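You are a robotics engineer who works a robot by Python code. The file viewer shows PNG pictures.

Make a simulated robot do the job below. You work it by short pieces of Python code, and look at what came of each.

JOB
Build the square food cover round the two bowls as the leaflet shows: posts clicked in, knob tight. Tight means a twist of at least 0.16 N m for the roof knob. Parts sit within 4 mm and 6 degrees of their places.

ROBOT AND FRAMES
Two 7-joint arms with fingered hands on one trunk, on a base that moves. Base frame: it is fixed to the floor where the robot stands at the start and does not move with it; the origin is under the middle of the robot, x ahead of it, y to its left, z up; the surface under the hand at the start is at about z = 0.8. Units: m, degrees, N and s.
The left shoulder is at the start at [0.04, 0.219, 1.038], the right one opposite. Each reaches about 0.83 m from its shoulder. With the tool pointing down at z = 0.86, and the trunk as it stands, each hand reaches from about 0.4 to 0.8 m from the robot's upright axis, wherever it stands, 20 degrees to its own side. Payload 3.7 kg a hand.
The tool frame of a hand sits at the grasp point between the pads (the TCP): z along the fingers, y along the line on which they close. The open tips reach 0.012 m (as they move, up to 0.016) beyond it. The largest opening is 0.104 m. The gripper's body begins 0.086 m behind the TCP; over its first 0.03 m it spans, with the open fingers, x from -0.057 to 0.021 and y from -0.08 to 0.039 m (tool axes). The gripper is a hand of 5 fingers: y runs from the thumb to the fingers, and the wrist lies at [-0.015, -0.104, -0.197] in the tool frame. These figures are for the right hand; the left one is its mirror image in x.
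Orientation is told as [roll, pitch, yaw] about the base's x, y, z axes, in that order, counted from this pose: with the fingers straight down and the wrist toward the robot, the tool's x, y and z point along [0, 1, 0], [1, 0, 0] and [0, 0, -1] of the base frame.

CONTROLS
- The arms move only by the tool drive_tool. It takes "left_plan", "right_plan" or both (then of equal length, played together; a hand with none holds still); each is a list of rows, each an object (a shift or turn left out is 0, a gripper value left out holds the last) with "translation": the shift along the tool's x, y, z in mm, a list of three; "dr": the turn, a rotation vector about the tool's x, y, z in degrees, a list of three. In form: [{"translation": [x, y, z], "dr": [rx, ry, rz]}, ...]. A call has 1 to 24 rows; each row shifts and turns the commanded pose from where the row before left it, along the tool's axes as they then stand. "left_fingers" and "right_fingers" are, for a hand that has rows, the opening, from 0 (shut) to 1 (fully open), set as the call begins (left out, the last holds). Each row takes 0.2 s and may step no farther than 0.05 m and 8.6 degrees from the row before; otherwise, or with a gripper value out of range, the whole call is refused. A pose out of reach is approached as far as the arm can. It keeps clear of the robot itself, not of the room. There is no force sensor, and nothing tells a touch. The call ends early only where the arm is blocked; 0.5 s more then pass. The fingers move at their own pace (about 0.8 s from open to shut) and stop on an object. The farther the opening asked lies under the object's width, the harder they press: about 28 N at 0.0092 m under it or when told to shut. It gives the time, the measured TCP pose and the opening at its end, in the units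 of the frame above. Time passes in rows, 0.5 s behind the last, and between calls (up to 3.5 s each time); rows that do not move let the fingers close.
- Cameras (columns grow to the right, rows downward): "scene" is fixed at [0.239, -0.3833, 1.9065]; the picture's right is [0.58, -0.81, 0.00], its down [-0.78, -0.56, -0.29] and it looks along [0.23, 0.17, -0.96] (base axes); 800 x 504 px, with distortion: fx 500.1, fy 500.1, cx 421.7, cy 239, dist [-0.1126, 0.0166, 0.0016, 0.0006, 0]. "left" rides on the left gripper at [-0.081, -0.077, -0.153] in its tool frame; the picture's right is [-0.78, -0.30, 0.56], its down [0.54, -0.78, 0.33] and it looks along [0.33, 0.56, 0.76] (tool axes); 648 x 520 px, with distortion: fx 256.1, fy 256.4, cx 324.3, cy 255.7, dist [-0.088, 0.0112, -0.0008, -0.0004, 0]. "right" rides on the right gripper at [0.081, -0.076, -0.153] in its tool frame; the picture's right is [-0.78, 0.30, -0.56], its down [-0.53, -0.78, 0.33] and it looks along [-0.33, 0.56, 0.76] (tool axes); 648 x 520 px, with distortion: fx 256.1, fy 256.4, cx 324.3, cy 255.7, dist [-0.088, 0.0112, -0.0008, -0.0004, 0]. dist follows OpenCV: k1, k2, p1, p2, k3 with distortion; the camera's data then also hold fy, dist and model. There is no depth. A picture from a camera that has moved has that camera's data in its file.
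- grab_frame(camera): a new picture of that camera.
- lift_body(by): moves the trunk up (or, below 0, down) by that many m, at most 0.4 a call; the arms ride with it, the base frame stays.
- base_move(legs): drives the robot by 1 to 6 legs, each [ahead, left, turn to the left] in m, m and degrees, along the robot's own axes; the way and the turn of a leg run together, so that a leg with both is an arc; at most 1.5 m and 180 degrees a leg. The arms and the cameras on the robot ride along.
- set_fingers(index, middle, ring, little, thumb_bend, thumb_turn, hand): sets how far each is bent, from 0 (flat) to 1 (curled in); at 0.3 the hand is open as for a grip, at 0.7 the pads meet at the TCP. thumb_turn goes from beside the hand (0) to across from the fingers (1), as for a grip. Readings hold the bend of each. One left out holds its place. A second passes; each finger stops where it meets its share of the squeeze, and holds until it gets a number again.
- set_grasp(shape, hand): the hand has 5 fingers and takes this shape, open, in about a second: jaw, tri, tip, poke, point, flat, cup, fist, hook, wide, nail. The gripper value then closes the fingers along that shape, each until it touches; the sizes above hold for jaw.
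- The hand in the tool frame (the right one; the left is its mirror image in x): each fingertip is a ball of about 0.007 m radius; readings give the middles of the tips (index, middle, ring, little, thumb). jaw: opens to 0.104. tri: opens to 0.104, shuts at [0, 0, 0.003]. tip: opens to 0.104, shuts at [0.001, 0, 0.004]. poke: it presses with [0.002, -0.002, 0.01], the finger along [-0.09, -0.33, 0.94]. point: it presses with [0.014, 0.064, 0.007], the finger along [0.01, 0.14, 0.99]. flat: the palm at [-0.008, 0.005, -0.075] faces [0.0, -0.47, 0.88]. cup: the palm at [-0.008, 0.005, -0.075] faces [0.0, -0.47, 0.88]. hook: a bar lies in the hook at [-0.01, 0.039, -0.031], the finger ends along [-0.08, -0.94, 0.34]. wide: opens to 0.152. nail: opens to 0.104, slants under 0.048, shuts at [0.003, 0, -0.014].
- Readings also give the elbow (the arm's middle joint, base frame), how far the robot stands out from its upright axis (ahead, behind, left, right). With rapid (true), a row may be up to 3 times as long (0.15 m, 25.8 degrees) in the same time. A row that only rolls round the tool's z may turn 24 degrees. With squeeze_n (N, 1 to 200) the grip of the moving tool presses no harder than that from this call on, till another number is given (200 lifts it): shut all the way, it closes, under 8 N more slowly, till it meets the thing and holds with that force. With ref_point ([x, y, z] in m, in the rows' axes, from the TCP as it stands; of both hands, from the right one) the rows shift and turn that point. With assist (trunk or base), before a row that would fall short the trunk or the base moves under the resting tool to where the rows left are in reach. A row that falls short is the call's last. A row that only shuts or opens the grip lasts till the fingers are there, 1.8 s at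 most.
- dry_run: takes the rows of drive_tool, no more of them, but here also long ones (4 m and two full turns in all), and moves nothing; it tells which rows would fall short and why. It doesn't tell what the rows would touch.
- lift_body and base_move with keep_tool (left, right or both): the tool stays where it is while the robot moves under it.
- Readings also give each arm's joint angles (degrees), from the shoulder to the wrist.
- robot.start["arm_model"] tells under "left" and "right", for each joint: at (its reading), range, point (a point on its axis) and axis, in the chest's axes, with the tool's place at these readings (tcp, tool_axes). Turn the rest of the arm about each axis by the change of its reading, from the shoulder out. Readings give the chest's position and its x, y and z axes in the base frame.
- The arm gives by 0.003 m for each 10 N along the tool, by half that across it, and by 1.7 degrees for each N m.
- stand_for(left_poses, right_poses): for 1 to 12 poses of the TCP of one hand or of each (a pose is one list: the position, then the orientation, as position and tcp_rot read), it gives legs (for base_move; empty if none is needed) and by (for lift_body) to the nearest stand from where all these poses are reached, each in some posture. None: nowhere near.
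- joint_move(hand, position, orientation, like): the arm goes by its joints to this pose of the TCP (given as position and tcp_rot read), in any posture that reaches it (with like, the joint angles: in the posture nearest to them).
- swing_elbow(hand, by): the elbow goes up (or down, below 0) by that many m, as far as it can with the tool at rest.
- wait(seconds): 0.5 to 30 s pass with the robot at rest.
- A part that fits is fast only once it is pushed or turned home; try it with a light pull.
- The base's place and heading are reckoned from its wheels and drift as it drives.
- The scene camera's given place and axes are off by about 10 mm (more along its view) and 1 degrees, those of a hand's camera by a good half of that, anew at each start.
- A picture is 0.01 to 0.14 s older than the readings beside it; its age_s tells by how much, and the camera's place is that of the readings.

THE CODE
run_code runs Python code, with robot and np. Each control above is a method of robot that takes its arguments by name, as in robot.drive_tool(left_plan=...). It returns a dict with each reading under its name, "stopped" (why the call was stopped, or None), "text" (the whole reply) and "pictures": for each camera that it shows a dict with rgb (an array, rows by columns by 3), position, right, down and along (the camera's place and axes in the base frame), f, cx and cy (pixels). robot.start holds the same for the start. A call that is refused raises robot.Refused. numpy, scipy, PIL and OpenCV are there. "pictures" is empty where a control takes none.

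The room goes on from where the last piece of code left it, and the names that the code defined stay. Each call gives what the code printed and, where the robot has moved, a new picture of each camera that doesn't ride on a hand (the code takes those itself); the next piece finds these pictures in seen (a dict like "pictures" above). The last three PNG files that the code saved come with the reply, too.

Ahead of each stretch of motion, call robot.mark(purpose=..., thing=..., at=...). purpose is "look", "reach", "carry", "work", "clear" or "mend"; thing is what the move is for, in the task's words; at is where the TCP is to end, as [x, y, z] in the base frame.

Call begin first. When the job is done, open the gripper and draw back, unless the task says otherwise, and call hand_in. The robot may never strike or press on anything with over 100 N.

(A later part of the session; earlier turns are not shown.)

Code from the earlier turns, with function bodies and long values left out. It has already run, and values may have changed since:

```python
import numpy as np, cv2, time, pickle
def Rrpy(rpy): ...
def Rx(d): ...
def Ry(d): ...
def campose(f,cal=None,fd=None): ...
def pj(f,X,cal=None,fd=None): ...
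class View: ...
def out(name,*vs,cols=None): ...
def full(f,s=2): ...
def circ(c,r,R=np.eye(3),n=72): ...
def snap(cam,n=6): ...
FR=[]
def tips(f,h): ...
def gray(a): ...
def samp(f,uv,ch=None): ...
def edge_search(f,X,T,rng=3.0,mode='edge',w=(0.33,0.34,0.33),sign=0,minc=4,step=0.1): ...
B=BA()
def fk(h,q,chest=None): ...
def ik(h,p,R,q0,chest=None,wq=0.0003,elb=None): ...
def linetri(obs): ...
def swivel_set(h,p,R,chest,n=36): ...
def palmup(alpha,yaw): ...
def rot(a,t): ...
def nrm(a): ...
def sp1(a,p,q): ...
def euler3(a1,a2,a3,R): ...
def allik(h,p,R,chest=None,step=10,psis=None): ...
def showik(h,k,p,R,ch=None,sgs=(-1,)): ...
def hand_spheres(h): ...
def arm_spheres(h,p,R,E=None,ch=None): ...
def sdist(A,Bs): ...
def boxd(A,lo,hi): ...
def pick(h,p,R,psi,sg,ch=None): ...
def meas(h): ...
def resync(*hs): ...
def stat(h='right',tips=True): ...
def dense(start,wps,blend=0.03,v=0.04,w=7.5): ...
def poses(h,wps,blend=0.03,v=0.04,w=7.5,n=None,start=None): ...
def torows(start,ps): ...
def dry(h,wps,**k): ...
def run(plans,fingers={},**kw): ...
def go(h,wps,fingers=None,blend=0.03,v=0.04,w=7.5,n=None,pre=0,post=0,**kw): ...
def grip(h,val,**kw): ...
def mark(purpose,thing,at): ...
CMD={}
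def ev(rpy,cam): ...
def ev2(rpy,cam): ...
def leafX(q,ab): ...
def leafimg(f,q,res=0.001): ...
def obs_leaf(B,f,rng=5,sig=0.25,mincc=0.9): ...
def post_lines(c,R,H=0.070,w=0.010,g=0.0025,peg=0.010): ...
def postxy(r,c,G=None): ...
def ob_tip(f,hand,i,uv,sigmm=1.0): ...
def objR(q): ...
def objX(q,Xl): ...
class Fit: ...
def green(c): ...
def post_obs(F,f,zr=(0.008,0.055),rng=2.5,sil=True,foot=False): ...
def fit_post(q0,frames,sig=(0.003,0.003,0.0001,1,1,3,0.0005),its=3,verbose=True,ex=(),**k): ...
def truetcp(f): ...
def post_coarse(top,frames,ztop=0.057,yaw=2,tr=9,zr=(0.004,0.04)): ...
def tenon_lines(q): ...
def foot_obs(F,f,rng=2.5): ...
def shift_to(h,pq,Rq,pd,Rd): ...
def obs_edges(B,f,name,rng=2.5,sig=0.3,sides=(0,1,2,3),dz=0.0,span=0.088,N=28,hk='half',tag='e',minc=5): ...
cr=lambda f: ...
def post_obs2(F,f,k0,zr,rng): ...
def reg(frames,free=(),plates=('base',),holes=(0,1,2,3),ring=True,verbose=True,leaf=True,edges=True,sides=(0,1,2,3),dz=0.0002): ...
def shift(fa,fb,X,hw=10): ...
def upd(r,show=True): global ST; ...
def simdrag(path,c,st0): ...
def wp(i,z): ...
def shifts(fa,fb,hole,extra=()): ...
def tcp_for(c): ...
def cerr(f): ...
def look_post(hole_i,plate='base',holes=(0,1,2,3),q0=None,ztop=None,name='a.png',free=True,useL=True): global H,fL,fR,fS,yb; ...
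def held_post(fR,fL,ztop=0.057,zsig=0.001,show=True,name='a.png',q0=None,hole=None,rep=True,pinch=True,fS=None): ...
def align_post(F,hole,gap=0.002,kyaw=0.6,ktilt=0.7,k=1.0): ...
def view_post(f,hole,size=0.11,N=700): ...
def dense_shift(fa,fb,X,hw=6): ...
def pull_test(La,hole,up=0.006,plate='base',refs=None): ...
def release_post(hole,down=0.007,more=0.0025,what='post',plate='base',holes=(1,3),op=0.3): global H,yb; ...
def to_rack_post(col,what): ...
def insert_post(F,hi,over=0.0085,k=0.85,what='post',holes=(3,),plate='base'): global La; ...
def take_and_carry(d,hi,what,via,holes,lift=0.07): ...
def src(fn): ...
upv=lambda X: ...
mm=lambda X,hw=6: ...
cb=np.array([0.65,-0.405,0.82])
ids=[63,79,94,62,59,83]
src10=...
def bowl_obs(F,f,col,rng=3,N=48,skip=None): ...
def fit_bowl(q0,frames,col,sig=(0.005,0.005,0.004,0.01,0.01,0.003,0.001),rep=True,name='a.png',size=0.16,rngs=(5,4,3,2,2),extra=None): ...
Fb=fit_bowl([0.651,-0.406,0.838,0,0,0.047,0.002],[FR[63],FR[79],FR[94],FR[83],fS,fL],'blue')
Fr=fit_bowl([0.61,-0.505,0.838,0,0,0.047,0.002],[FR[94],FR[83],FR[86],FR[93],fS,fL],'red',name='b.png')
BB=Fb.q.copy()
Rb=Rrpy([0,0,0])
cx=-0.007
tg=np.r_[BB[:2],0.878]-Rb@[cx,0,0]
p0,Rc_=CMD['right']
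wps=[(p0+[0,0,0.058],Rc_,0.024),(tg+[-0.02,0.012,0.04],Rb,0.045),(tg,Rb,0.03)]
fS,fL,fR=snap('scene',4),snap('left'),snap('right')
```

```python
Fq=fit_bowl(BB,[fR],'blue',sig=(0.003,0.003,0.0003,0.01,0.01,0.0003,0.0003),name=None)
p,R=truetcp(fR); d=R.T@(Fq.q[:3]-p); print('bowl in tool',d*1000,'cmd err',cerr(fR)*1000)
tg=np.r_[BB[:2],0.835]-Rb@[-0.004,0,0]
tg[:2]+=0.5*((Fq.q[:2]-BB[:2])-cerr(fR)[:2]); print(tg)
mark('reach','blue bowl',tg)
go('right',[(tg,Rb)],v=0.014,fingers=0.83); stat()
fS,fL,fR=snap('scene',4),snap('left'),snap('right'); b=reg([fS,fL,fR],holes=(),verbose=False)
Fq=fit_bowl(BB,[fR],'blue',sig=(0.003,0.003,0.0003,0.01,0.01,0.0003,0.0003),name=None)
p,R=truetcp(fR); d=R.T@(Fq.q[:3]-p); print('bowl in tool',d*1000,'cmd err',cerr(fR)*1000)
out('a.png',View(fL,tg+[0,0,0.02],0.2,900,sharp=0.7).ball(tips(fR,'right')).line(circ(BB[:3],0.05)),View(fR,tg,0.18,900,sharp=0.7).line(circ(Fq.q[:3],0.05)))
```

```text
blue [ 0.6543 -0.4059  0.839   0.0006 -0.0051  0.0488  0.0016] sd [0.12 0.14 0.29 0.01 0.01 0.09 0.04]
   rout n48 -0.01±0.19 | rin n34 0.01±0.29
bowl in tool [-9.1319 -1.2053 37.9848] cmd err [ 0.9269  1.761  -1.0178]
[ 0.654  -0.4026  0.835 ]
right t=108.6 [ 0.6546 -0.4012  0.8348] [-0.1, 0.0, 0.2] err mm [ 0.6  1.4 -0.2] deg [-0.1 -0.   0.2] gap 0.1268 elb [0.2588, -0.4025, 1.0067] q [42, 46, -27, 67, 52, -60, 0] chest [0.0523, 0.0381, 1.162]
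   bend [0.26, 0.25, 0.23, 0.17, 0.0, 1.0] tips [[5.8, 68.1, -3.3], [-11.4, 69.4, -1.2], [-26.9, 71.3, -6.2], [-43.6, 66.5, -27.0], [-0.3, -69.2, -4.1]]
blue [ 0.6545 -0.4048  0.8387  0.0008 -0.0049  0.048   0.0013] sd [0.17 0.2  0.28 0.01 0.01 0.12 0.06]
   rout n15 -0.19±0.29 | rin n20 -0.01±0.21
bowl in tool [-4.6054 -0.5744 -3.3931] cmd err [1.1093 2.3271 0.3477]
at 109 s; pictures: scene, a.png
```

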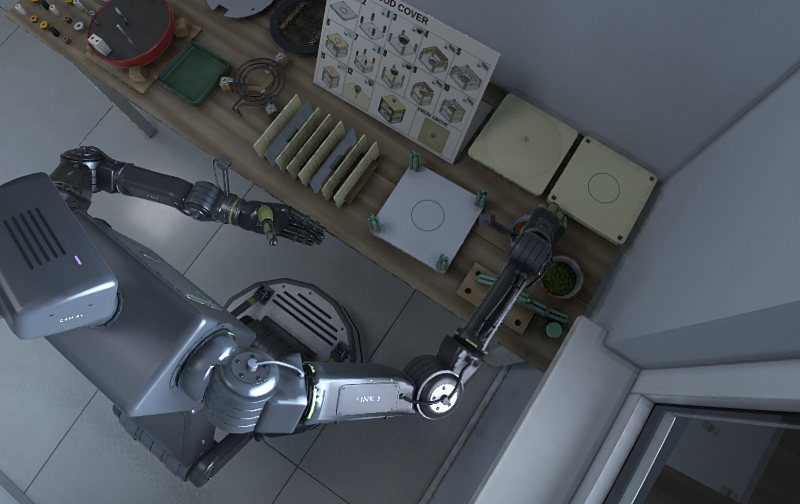

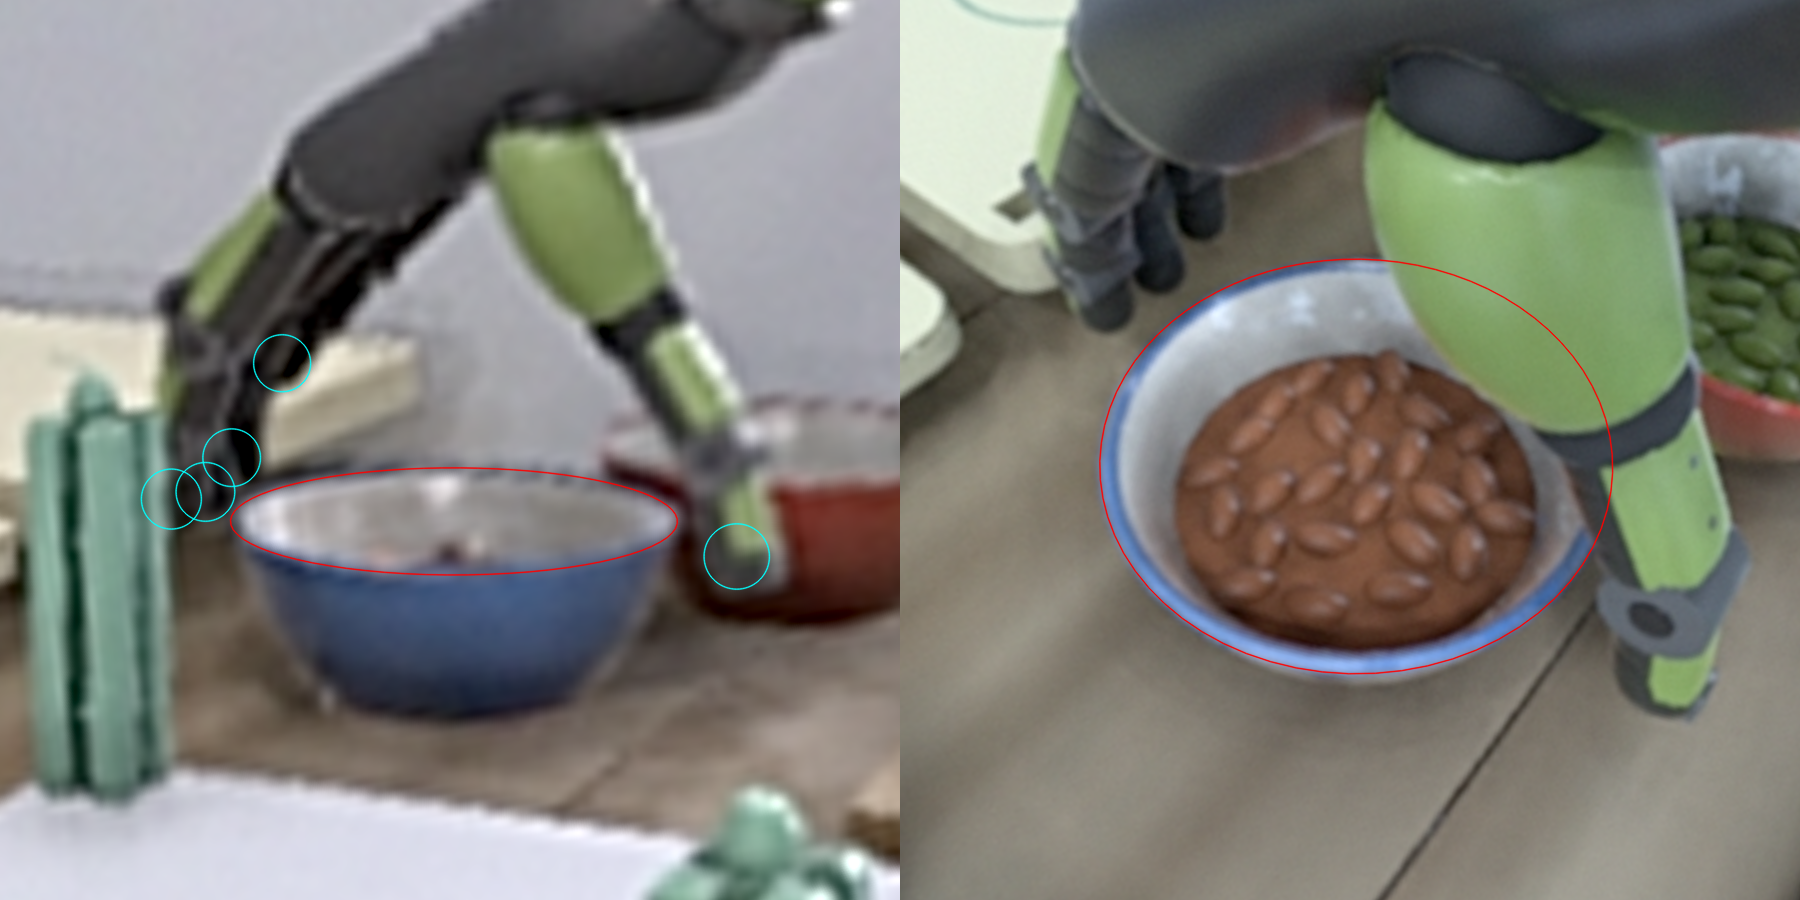

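```python
tg2=tg+[0,0,-0.003]
go('right',[(tg2,Rb)],n=1,post=3,fingers=0.54,squeeze_n=12); stat()
fS,fL,fR=snap('scene',4),snap('left'),snap('right'); b=reg([fS,fL,fR],holes=(),verbose=False)
Fq=fit_bowl(BB,[fR,fL],'blue',sig=(0.003,0.003,0.002,3,3,0.0003,0.0003),name=None)
p,R=truetcp(fR); d=R.T@(Fq.q[:3]-p); print('bowl in tool',d*1000,'cmd err',cerr(fR)*1000)
out('a.png',View(fL,tg+[0,0,0.02],0.2,900,sharp=0.7).ball(tips(fR,'right')).line(circ(BB[:3],0.05)),View(fR,tg,0.18,900,sharp=0.7).line(circ(BB[:3],0.05)))
```

```text
right t=109.9 [ 0.6541 -0.4017  0.8331] [0.0, 0.1, 0.2] err mm [0.1 0.9 1.1] deg [-0.   0.1  0.2] gap 0.0915 elb [0.2562, -0.4006, 1.0071] q [43, 46, -28, 66, 52, -60, 0] chest [0.0515, 0.0384, 1.1621]
   bend [0.34, 0.37, 0.38, 0.38, 0.34, 0.98] tips [[5.8, 54.3, 3.8], [-11.0, 50.2, 3.7], [-26.7, 49.4, -0.7], [-42.9, 49.7, -14.3], [1.0, -57.4, 1.5]]
blue [ 0.654  -0.4067  0.8375 -0.0911 -0.0023  0.0487  0.0013] sd [0.48 0.37 0.37 0.36 0.48 0.29 0.06]
   rout n14 -0.10±0.47 | rin n18 -0.03±0.21 | lin n12 -0.08±0.32
bowl in tool [-5.5624 -0.2306 -4.2165] cmd err [0.2443 1.3971 1.3282]
at 110 s; pictures: scene, a.png
```

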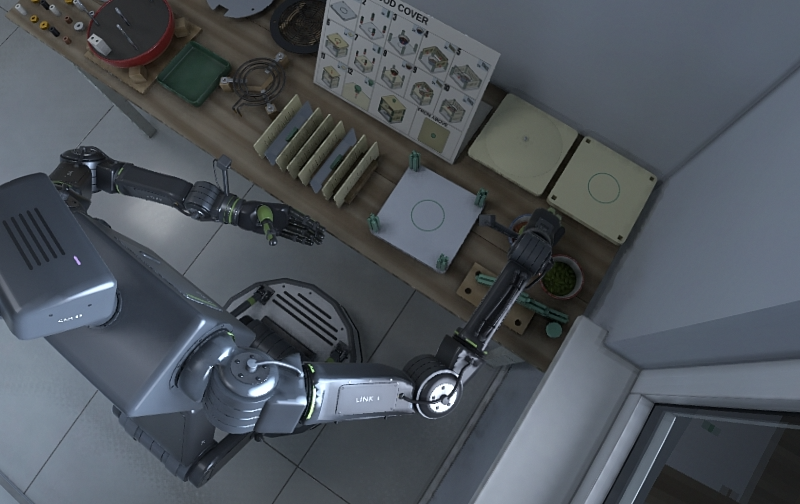

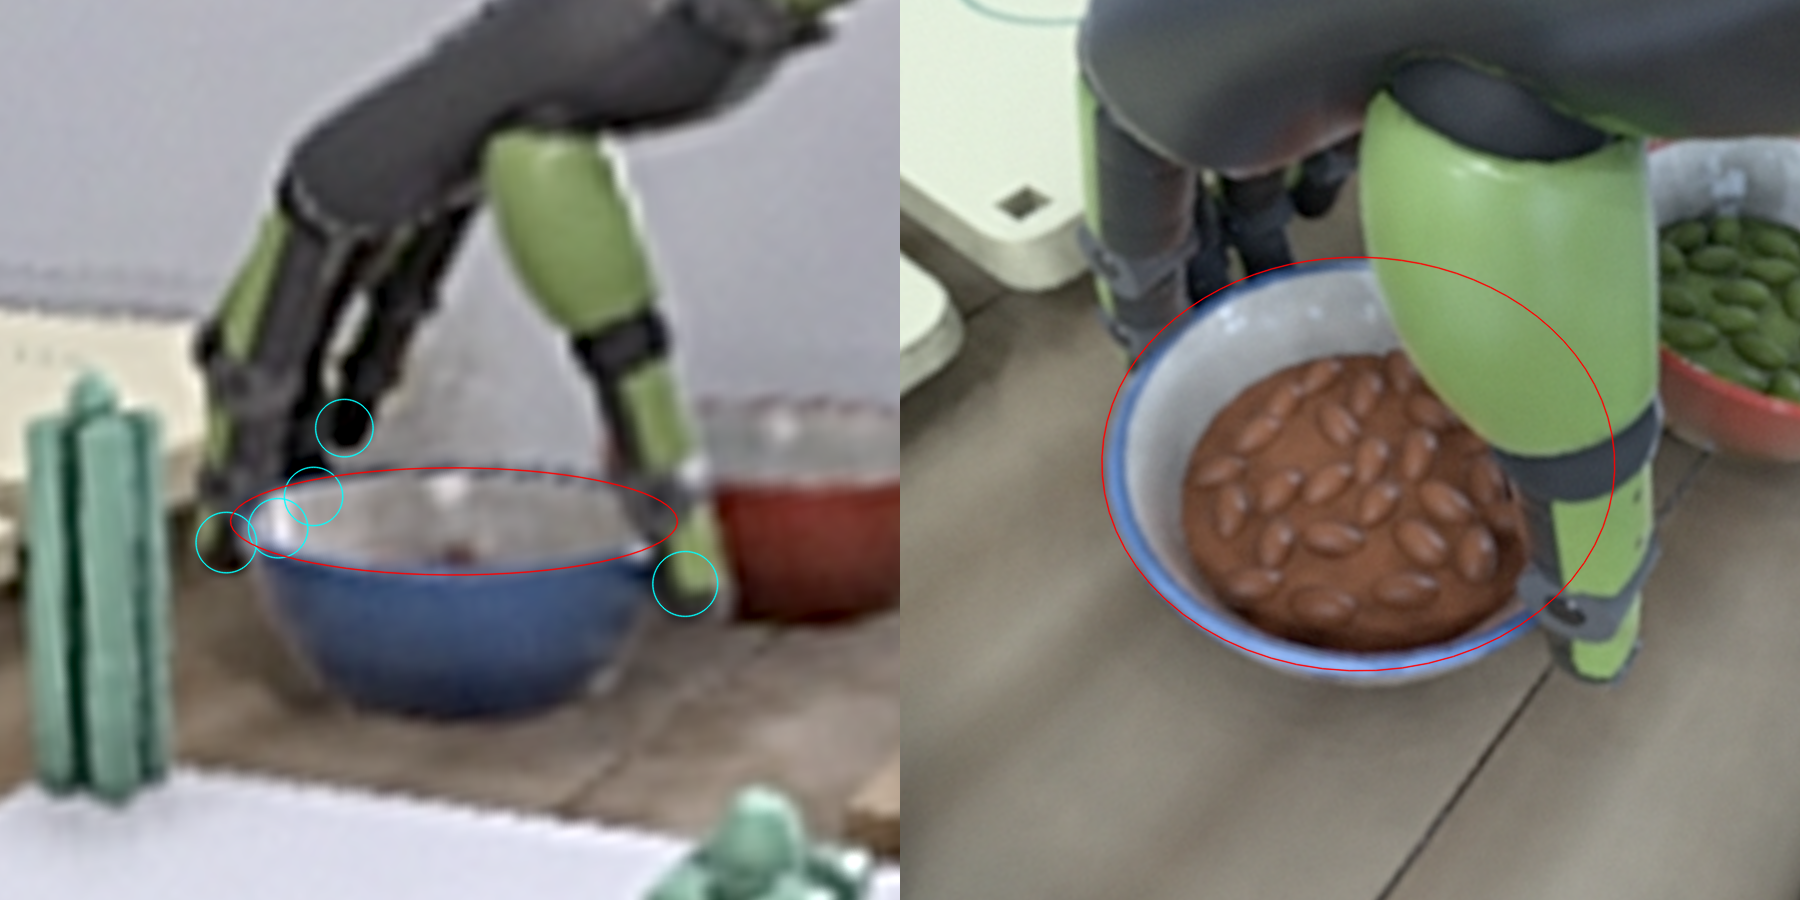

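```python
q=B.P['base']; pl=np.r_[q[:2],0.8181+0.033]-Rb@[-0.0055,0,0]
mark('carry','blue bowl',pl)
p0,_=CMD['right']
go('right',[(p0+[0,0.002,0.035],Rb)],v=0.011); stat()
fL,fR=snap('left'),snap('right'); b=reg([fL,fR],holes=(),verbose=False)
Fq=fit_bowl(Fq.q+[0,0.002,0.035,0,0,0,0],[fR,fL],'blue',sig=(0.003,0.003,0.003,3,3,0.0003,0.0003),name=None)
p,R=truetcp(fR); d=R.T@(Fq.q[:3]-p); print('bowl in tool',d*1000,'cmd err',cerr(fR)*1000)
out('a.png',View(fL,p+[0,0,0.0],0.2,900,sharp=0.7).ball(tips(fR,'right')).line(circ(Fq.q[:3],0.05)),View(fR,p,0.18,900,sharp=0.7).line(circ(Fq.q[:3],0.05)))
```

```text
right t=111.1 [ 0.6544 -0.4003  0.8673] [0.0, 0.0, 0.2] err mm [0.4 0.3 0.3] deg [0.  0.  0.2] gap 0.0923 elb [0.2574, -0.4087, 1.018] q [45, 48, -27, 70, 52, -64, 2] chest [0.0523, 0.0386, 1.162]
   bend [0.35, 0.37, 0.41, 0.42, 0.18, 0.98] tips [[6.4, 51.8, 4.5], [-10.4, 49.6, 3.8], [-27.2, 46.1, -0.1], [-42.4, 47.5, -14.4], [-0.2, -58.9, 2.1]]
blue [ 0.6529 -0.405   0.8706  0.6422 -1.901   0.0487  0.0014] sd [0.42 0.36 0.34 0.37 0.44 0.29 0.06]
   rout n12 -0.06±0.44 | rin n18 -0.03±0.19 | lin n15 0.00±0.25
bowl in tool [-5.7064 -1.0054 -3.2901] cmd err [-0.0796  1.26    0.3136]
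at 111 s; pictures: scene, a.png
```

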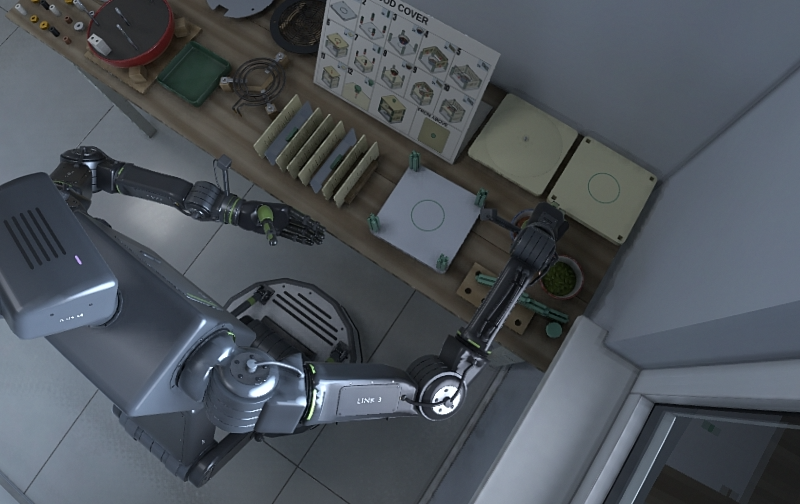

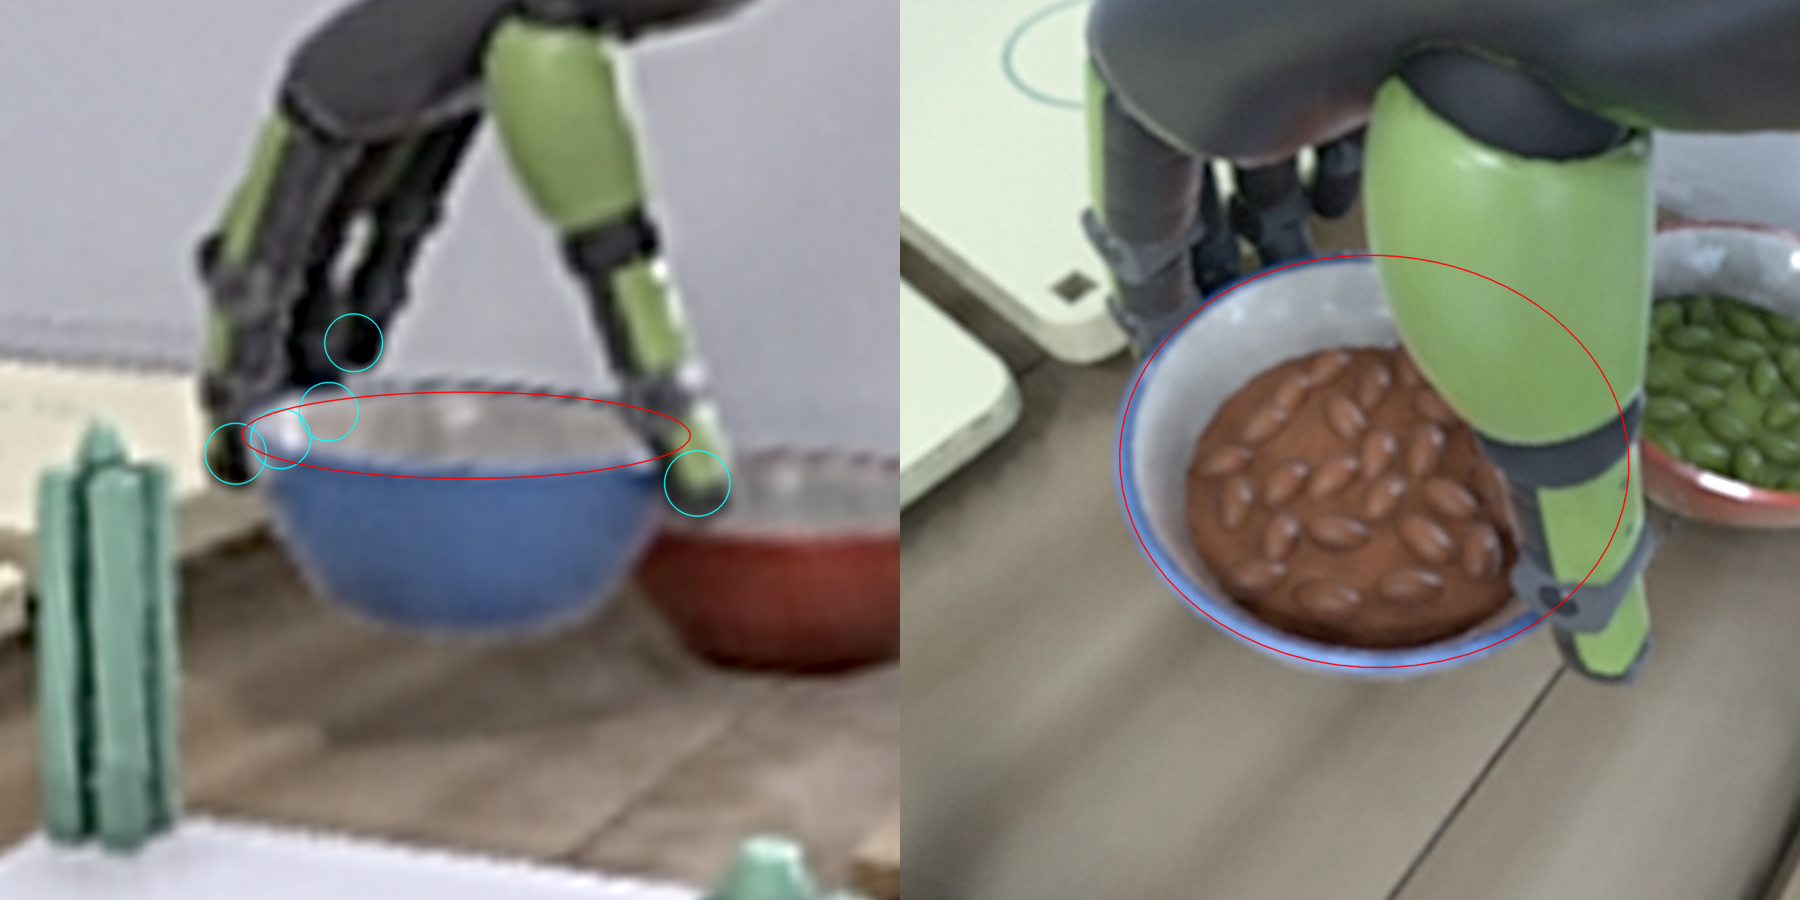

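```python
Rb2=Ry(1.5)@Rb
hov=np.r_[q[:2],0.8181+0.039+0.005]-Rb2@d-[0,0.001,0]
p0,_=CMD['right']
wps=[(np.r_[p0[0]-0.02,p0[1]+0.02,0.945],Rb2,0.024),(np.r_[hov[0]+0.004,hov[1]-0.01,0.947],Rb2,0.034),(hov+[0,0,0.03],Rb2,0.022),(hov,Rb2,0.013)]
go('right',wps,blend=[0.035,0.035,0.01]); stat()
fS,fL,fR=snap('scene',4),snap('left'),snap('right'); b=reg([fS,fL,fR],holes=(),ring=False)
p,R=truetcp(fR)
Fq=fit_bowl(np.r_[p+R@d,0,0,BB[5:]],[fR,fL],'blue',sig=(0.003,0.003,0.003,3,3,0.0003,0.0003),name=None)
d=R.T@(Fq.q[:3]-p); print('bowl in tool',d*1000,'cmd err',cerr(fR)*1000,'off ring',(Fq.q[:3]-q[:3])*1000)
out('a.png',*[Fq.draw(View(f,p+[0,0,-0.01],0.2,900,sharp=0.7)).line(circ(Fq.q[:3],0.05,Rx(Fq.q[3])@Ry(Fq.q[4]))).line(circ(q[:3],0.0371),(255,0,255)) for f in(fL,fR)])
```

```text
right t=114.5 [ 0.5662 -0.1813  0.8589] [0.1, 1.6, 0.3] err mm [1.5 1.9 0.1] deg [0.1 0.1 0.3] gap 0.0924 elb [0.2518, -0.3762, 0.9733] q [37, 41, -38, 109, 32, -83, 41] chest [0.0528, 0.0392, 1.1611]
   bend [0.35, 0.37, 0.41, 0.42, 0.17, 0.98] tips [[6.4, 51.8, 4.5], [-10.4, 49.6, 3.8], [-27.7, 46.1, -0.3], [-42.4, 47.5, -14.4], [-1.2, -58.0, 1.9]]
127 scene [('e', 28)] fd None
128 left [('e', 41)] fd (array([ 0.4,  1.2, -1. ]), array([ 0.03, -0.01,  0.04]))
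129 right [('e', 70), ('leaf', 2)] fd (array([-1. ,  2. ,  0.2]), array([ 0.09, -0.  , -0.13]))
blue [ 0.5648 -0.1859  0.8631  0.9118 -0.3776  0.0486  0.0014] sd [0.17 0.3  0.31 0.32 0.36 0.22 0.06]
   rout n12 -0.06±0.38 | rin n20 -0.01±0.21 | lout n4 0.54±0.08 | lin n10 0.05±0.22
bowl in tool [-6.5278 -0.493  -4.0244] cmd err [0.4863 3.8347 0.2962] off ring [ 1.0434  1.9987 44.9993]
at 115 s; pictures: scene, a.png
```

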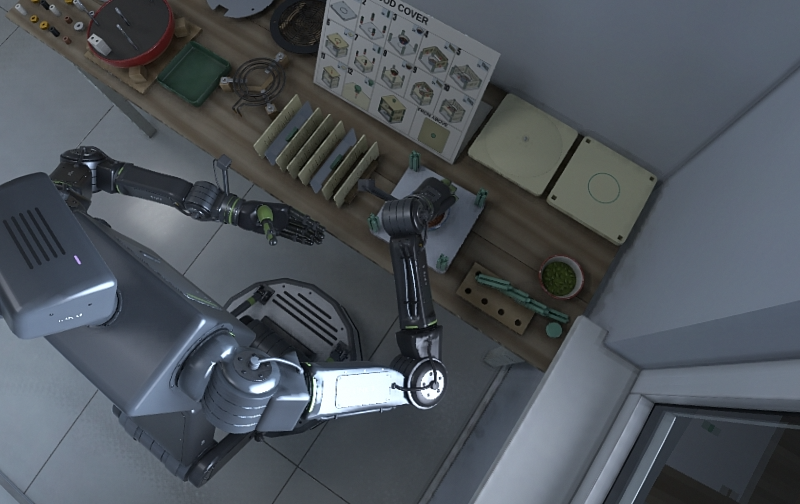

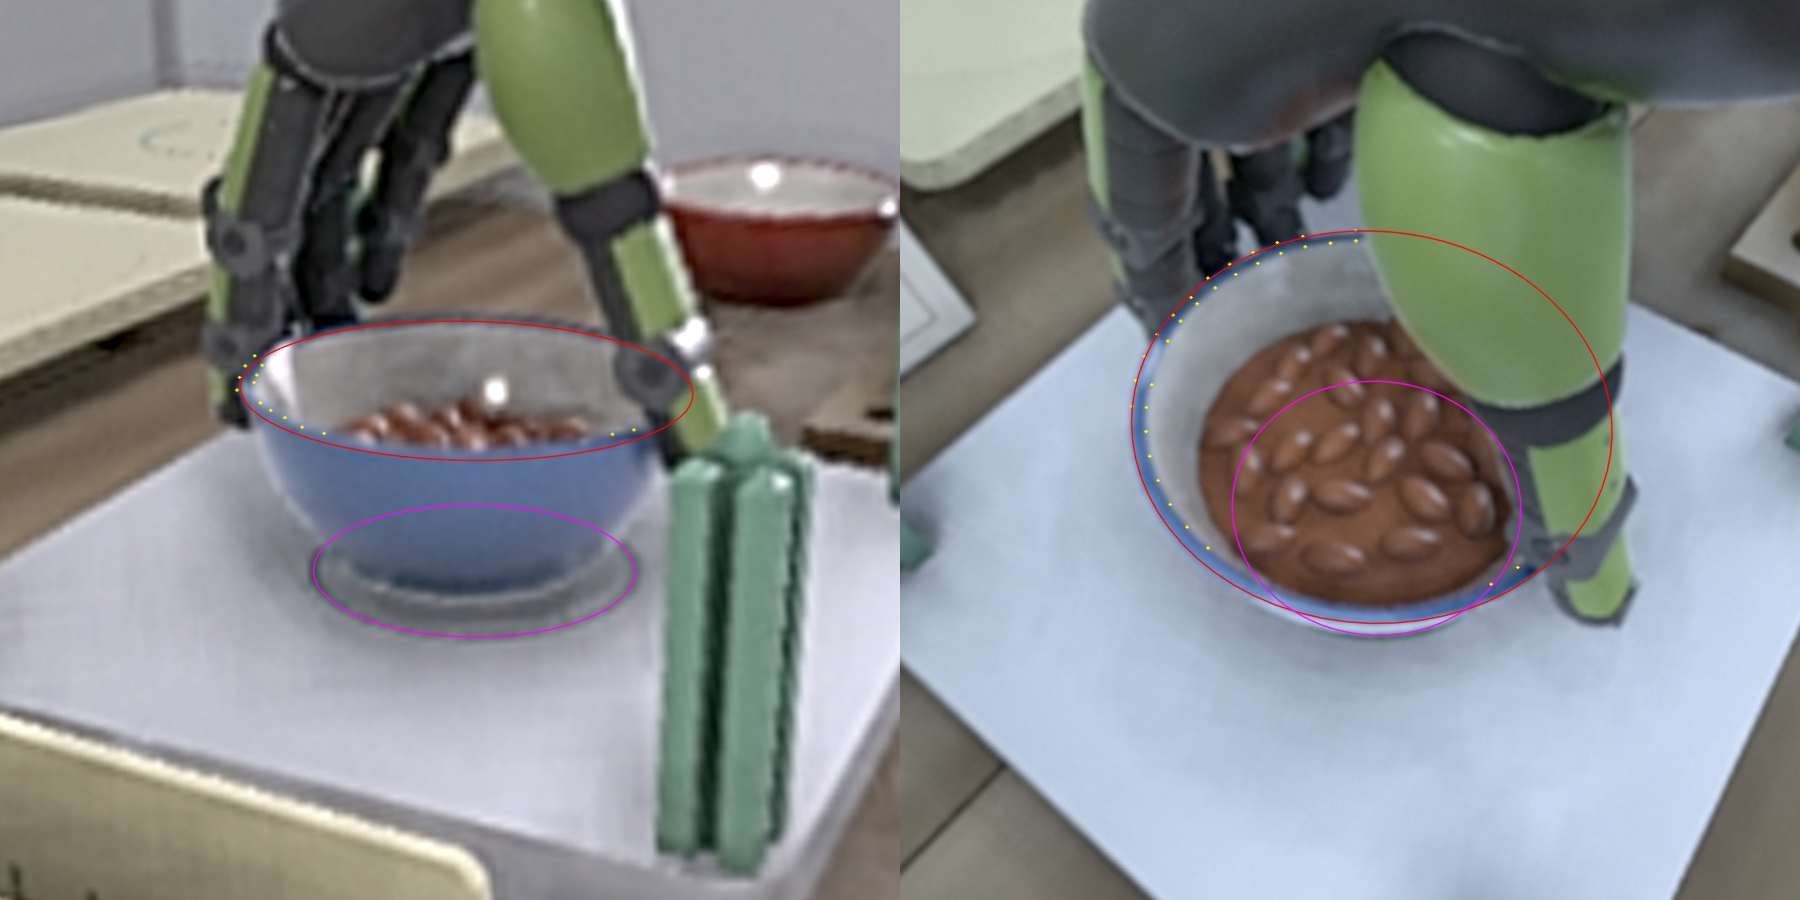

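```python
p0,_=CMD['right']; p1=p0+[-0.0012,-0.0023,-0.002]; p2=p1+[0,0,-0.0048]
mark('carry','blue bowl',p2)
run({'right':[(p1,Rb2),(p1*0.5+p2*0.5,Rb2),(p2,Rb2)]}); stat()
def bowl_now(d,BB,col,plate='base',name='a.png',level=False):
    global fS,fL,fR
    fS,fL,fR=snap('scene',4),snap('left'),snap('right'); b=reg([fS,fL,fR],plates=(plate,),holes=(),ring=False,verbose=False)
    p,R=truetcp(fR); q=B.P[plate]
    Fq=fit_bowl(np.r_[p+R@d,0,0,BB[5:]],[fR,fL],col,sig=(0.003,0.003,0.003,3,3,0.0003,0.0003),name=None)
    d=R.T@(Fq.q[:3]-p); print('bowl in tool',d*1000,'cmd err',cerr(fR)*1000,'off ring',(Fq.q[:3]-q[:3])*1000)
    out(name,*[Fq.draw(View(f,p+[0,0,-0.01],0.2,900,sharp=0.7)).line(circ(Fq.q[:3],0.05,Rx(Fq.q[3])@Ry(Fq.q[4]))).line(circ(q[:3],0.0371),(255,0,255)) for f in(fL,fR)])
    return Fq,d
Fq,d=bowl_now(d,BB,'blue')
```

```text
right t=115.4 [ 0.5632 -0.1836  0.8535] [0.2, 1.5, 0.2] err mm [-0.3  1.9  1.5] deg [0.2  0.   0.19] gap 0.0923 elb [0.2464, -0.3775, 0.9734] q [36, 41, -38, 108, 32, -82, 41] chest [0.0526, 0.0393, 1.1611]
   bend [0.35, 0.37, 0.41, 0.42, 0.18, 0.98] tips [[6.4, 51.8, 4.5], [-10.4, 49.6, 3.8], [-27.5, 45.1, 0.2], [-42.4, 47.5, -14.4], [-1.2, -58.0, 1.9]]
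blue [ 0.563  -0.1888  0.8575  0.3561  0.1991  0.0487  0.0013] sd [0.16 0.28 0.3  0.29 0.36 0.21 0.06]
   rout n14 -0.09±0.31 | rin n21 0.01±0.15 | lout n3 0.70±0.05 | lin n10 -0.08±0.43
bowl in tool [-6.2795 -0.5702 -3.1439] cmd err [-0.0533  2.9615  2.4329] off ring [-0.8089 -0.9269 39.4506]
at 115 s; pictures: scene, a.png
```

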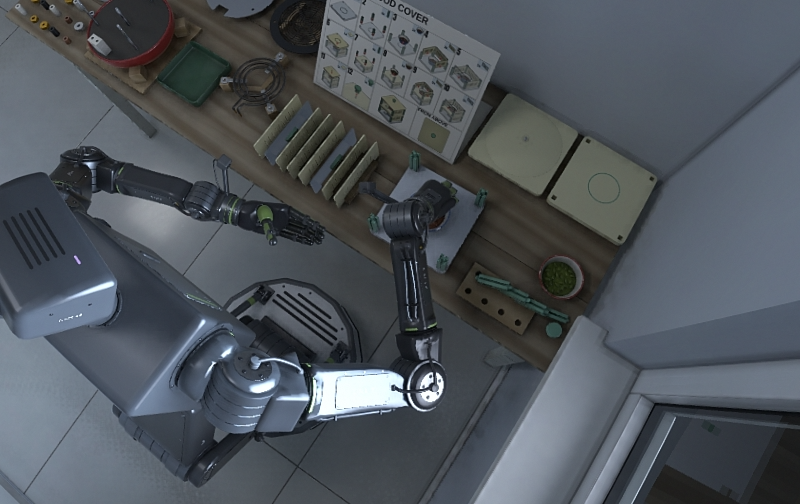

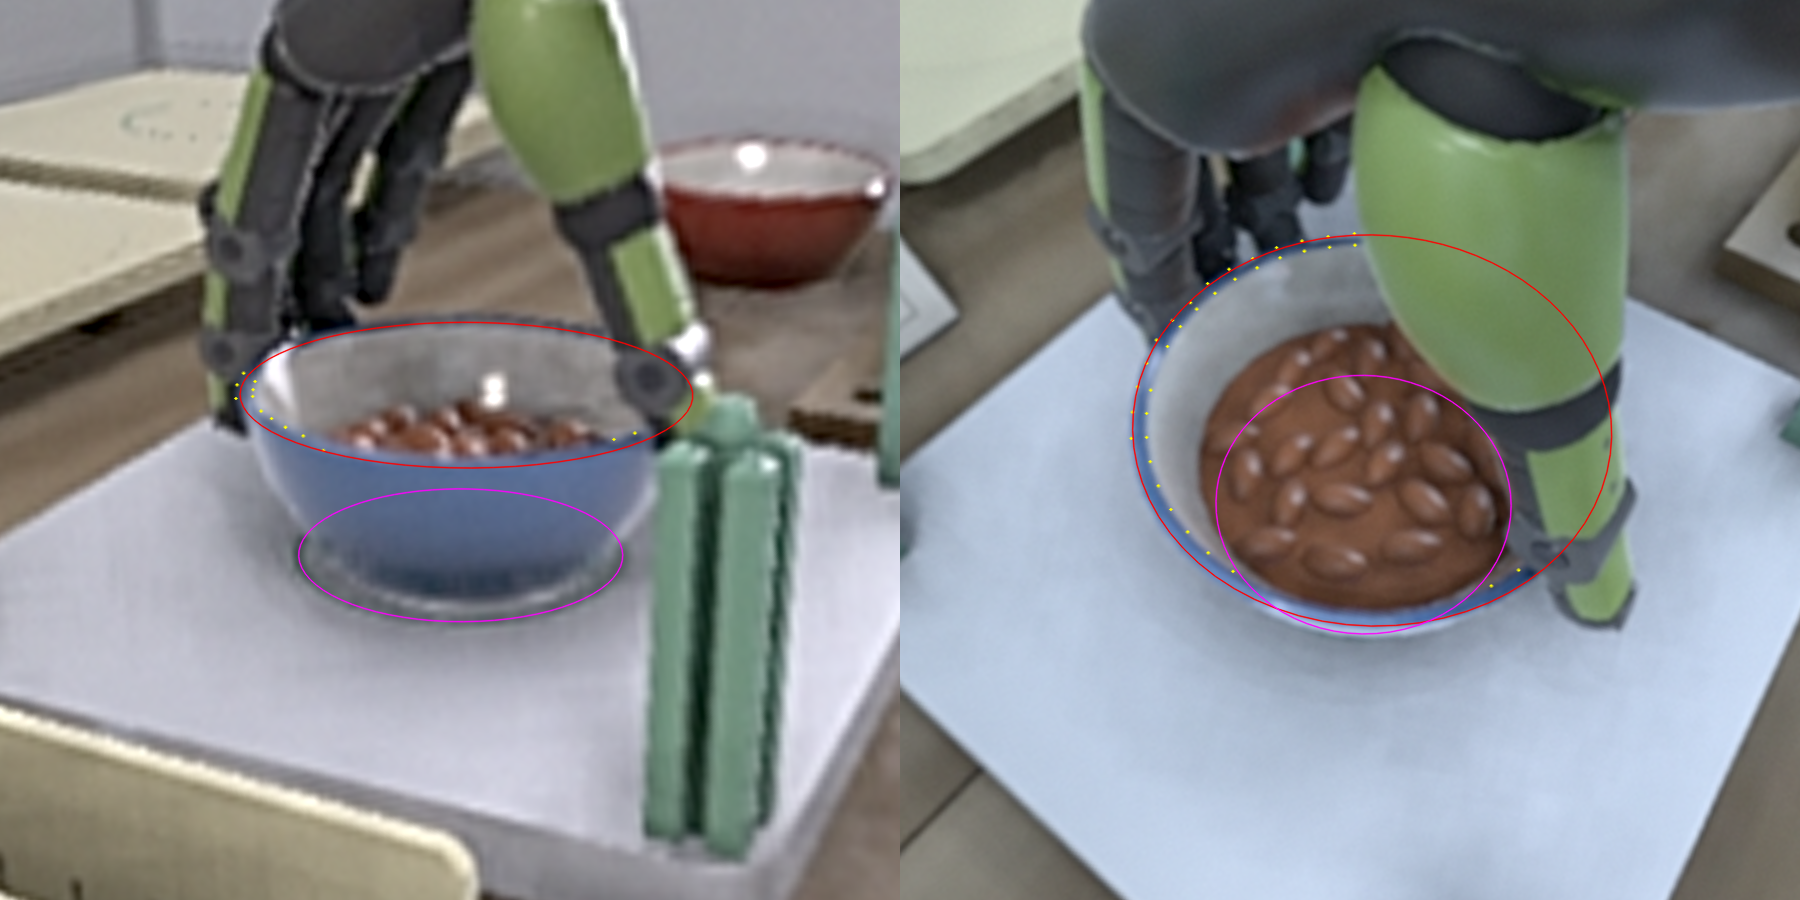

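```python
p0,_=CMD['right']; mark('clear','blue bowl',p0+[0,0,0.08])
go('right',[(p0+[0,0,0.002],Rb2)],n=1,post=1,fingers=0.82); stat()
Fq,d=bowl_now(d,BB,'blue',name='b.png')
cw=np.array([0.546,0.11,0.85])
out('a.png',View(fS,cw,0.36,1000,up=(1,0,0),sharp=0.7),full(fR,1.5))
cand=[]
for f in FR:
    if f['cam']!='scene':
        u=pj(f,[0.546,0.0,0.85])[0]
        if 20<u[0]<628 and 20<u[1]<500: cand.append((f['id'],f['cam'][0],round(f['st']['clock'],1),u.round().tolist(),campose(f)[0].round(2).tolist()))
print([c for c in cand if c[1]=='r' or c[0]<30])
```

```text
right t=116.3 [ 0.5639 -0.1847  0.855 ] [0.1, 1.5, 0.2] err mm [0.4 0.8 1. ] deg [0.1 0.  0.2] gap 0.129 elb [0.2455, -0.3812, 0.9738] q [36, 41, -38, 109, 32, -82, 41] chest [0.0526, 0.0393, 1.1611]
   bend [0.24, 0.25, 0.24, 0.24, 0.05, 1.0] tips [[5.1, 68.6, -4.2], [-10.7, 68.6, -0.3], [-27.1, 69.5, -5.0], [-41.8, 61.5, -21.0], [-0.2, -71.2, -4.8]]
blue [ 0.5623 -0.1886  0.8572  0.2193  0.3595  0.0486  0.0013] sd [0.16 0.26 0.31 0.28 0.36 0.16 0.05]
   rout n14 -0.11±0.16 | rin n22 0.03±0.22 | lout n4 0.28±0.16 | lin n12 -0.03±0.56
bowl in tool [-3.7111 -1.1502 -1.417 ] cmd err [-0.1082  0.5953  1.8268] off ring [-1.4964 -0.7152 39.1512]
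[(1, 'l', 0.0, [460.0, 347.0], [0.52, -0.03, 1.2]), (2, 'r', 0.0, [44.0, 122.0], [0.38, -0.24, 1.17]), (3, 'l', 2.0, [470.0, 349.0], [0.52, -0.03, 1.32]), (4, 'r', 2.0, [66.0, 180.0], [0.38, -0.24, 1.29]), (6, 'l', 3.6, [516.0, 372.0], [0.57, 0.01, 1.32]), (7, 'r', 3.6, [64.0, 220.0], [0.43, -0.2, 1.29]), (9, 'l', 7.8, [287.0, 36.0], [0.37, 0.15, 0.99]), (11, 'l', 14.1, [287.0, 34.0], [0.37, 0.15, 0.99]), (14, 'l', 15.6, [287.0, 34.0], [0.37, 0.15, 0.99]), (16, 'l', 17.0, [287.0, 34.0], [0.37, 0.15, 0.99]), (19, 'l', 21.6, [288.0, 36.0], [0.37, 0.15, 0.99]), (20, 'r', 21.6, [226.0, 188.0], [0.41, -0.03, 1.04]), (21, 'l', 22.5, [288.0, 36.0], [0.37, 0.15, 0.99]), (22, 'r', 22.5, [211.0, 197.0], [0.42, -0.03, 1.03]), (23, 'l', 23.6, [288.0, 36.0], [0.37, 0.15, 0.99]), (24, 'r', 23.6, [211.0, 190.0], [0.41, -0.03, 1.02]), (25, 'l', 24.7, [288.0, 35.0], [0.37, 0.15, 0.99]), (26, 'r', 24.7, [212.0, 187.0], [0.41, -0.03, 1.02]), (27, 'l', 25.6, [288.0, 38.0], [0.38, 0.15, 0.99]), (29, 'l', 30.4, [284.0, 35.0], [0.38, 0.15, 0.99]), (33, 'r', 32.4, [219.0, 72.0], [0.39, -0.2, 1.02]), (35, 'r', 34.1, [219.0, 72.0], [0.39, -0.2, 1.02]), (39, 'r', 36.6, [188.0, 133.0], [0.41, -0.1, 1.03]), (42, 'r', 38.9, [241.0, 178.0], [0.41, -0.02, 1.02]), (45, 'r', 40.1, [190.0, 171.0], [0.42, -0.03, 1.02]), (54, 'r', 46.3, [191.0, 175.0], [0.43, -0.03, 1.01]), (56, 'r', 47.9, [192.0, 177.0], [0.42, -0.03, 1.03]), (67, 'r', 63.4, [74.0, 381.0], [0.57, -0.02, 1.03]), (70, 'r', 64.3, [70.0, 374.0], [0.57, -0.02, 1.03]), (72, 'r', 65.8, [58.0, 377.0], [0.57, -0.02, 1.02]), (78, 'r', 70.6, [57.0, 379.0], [0.57, -0.02, 1.01]), (98, 'r', 96.7, [41.0, 31.0], [0.41, -0.21, 1.03]), (101, 'r', 97.3, [46.0, 32.0], [0.41, -0.22, 1.03]), (104, 'r', 97.3, [46.0, 32.0], [0.41, -0.22, 1.03])]
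at 116 s; pictures: scene, b.png, a.png
```

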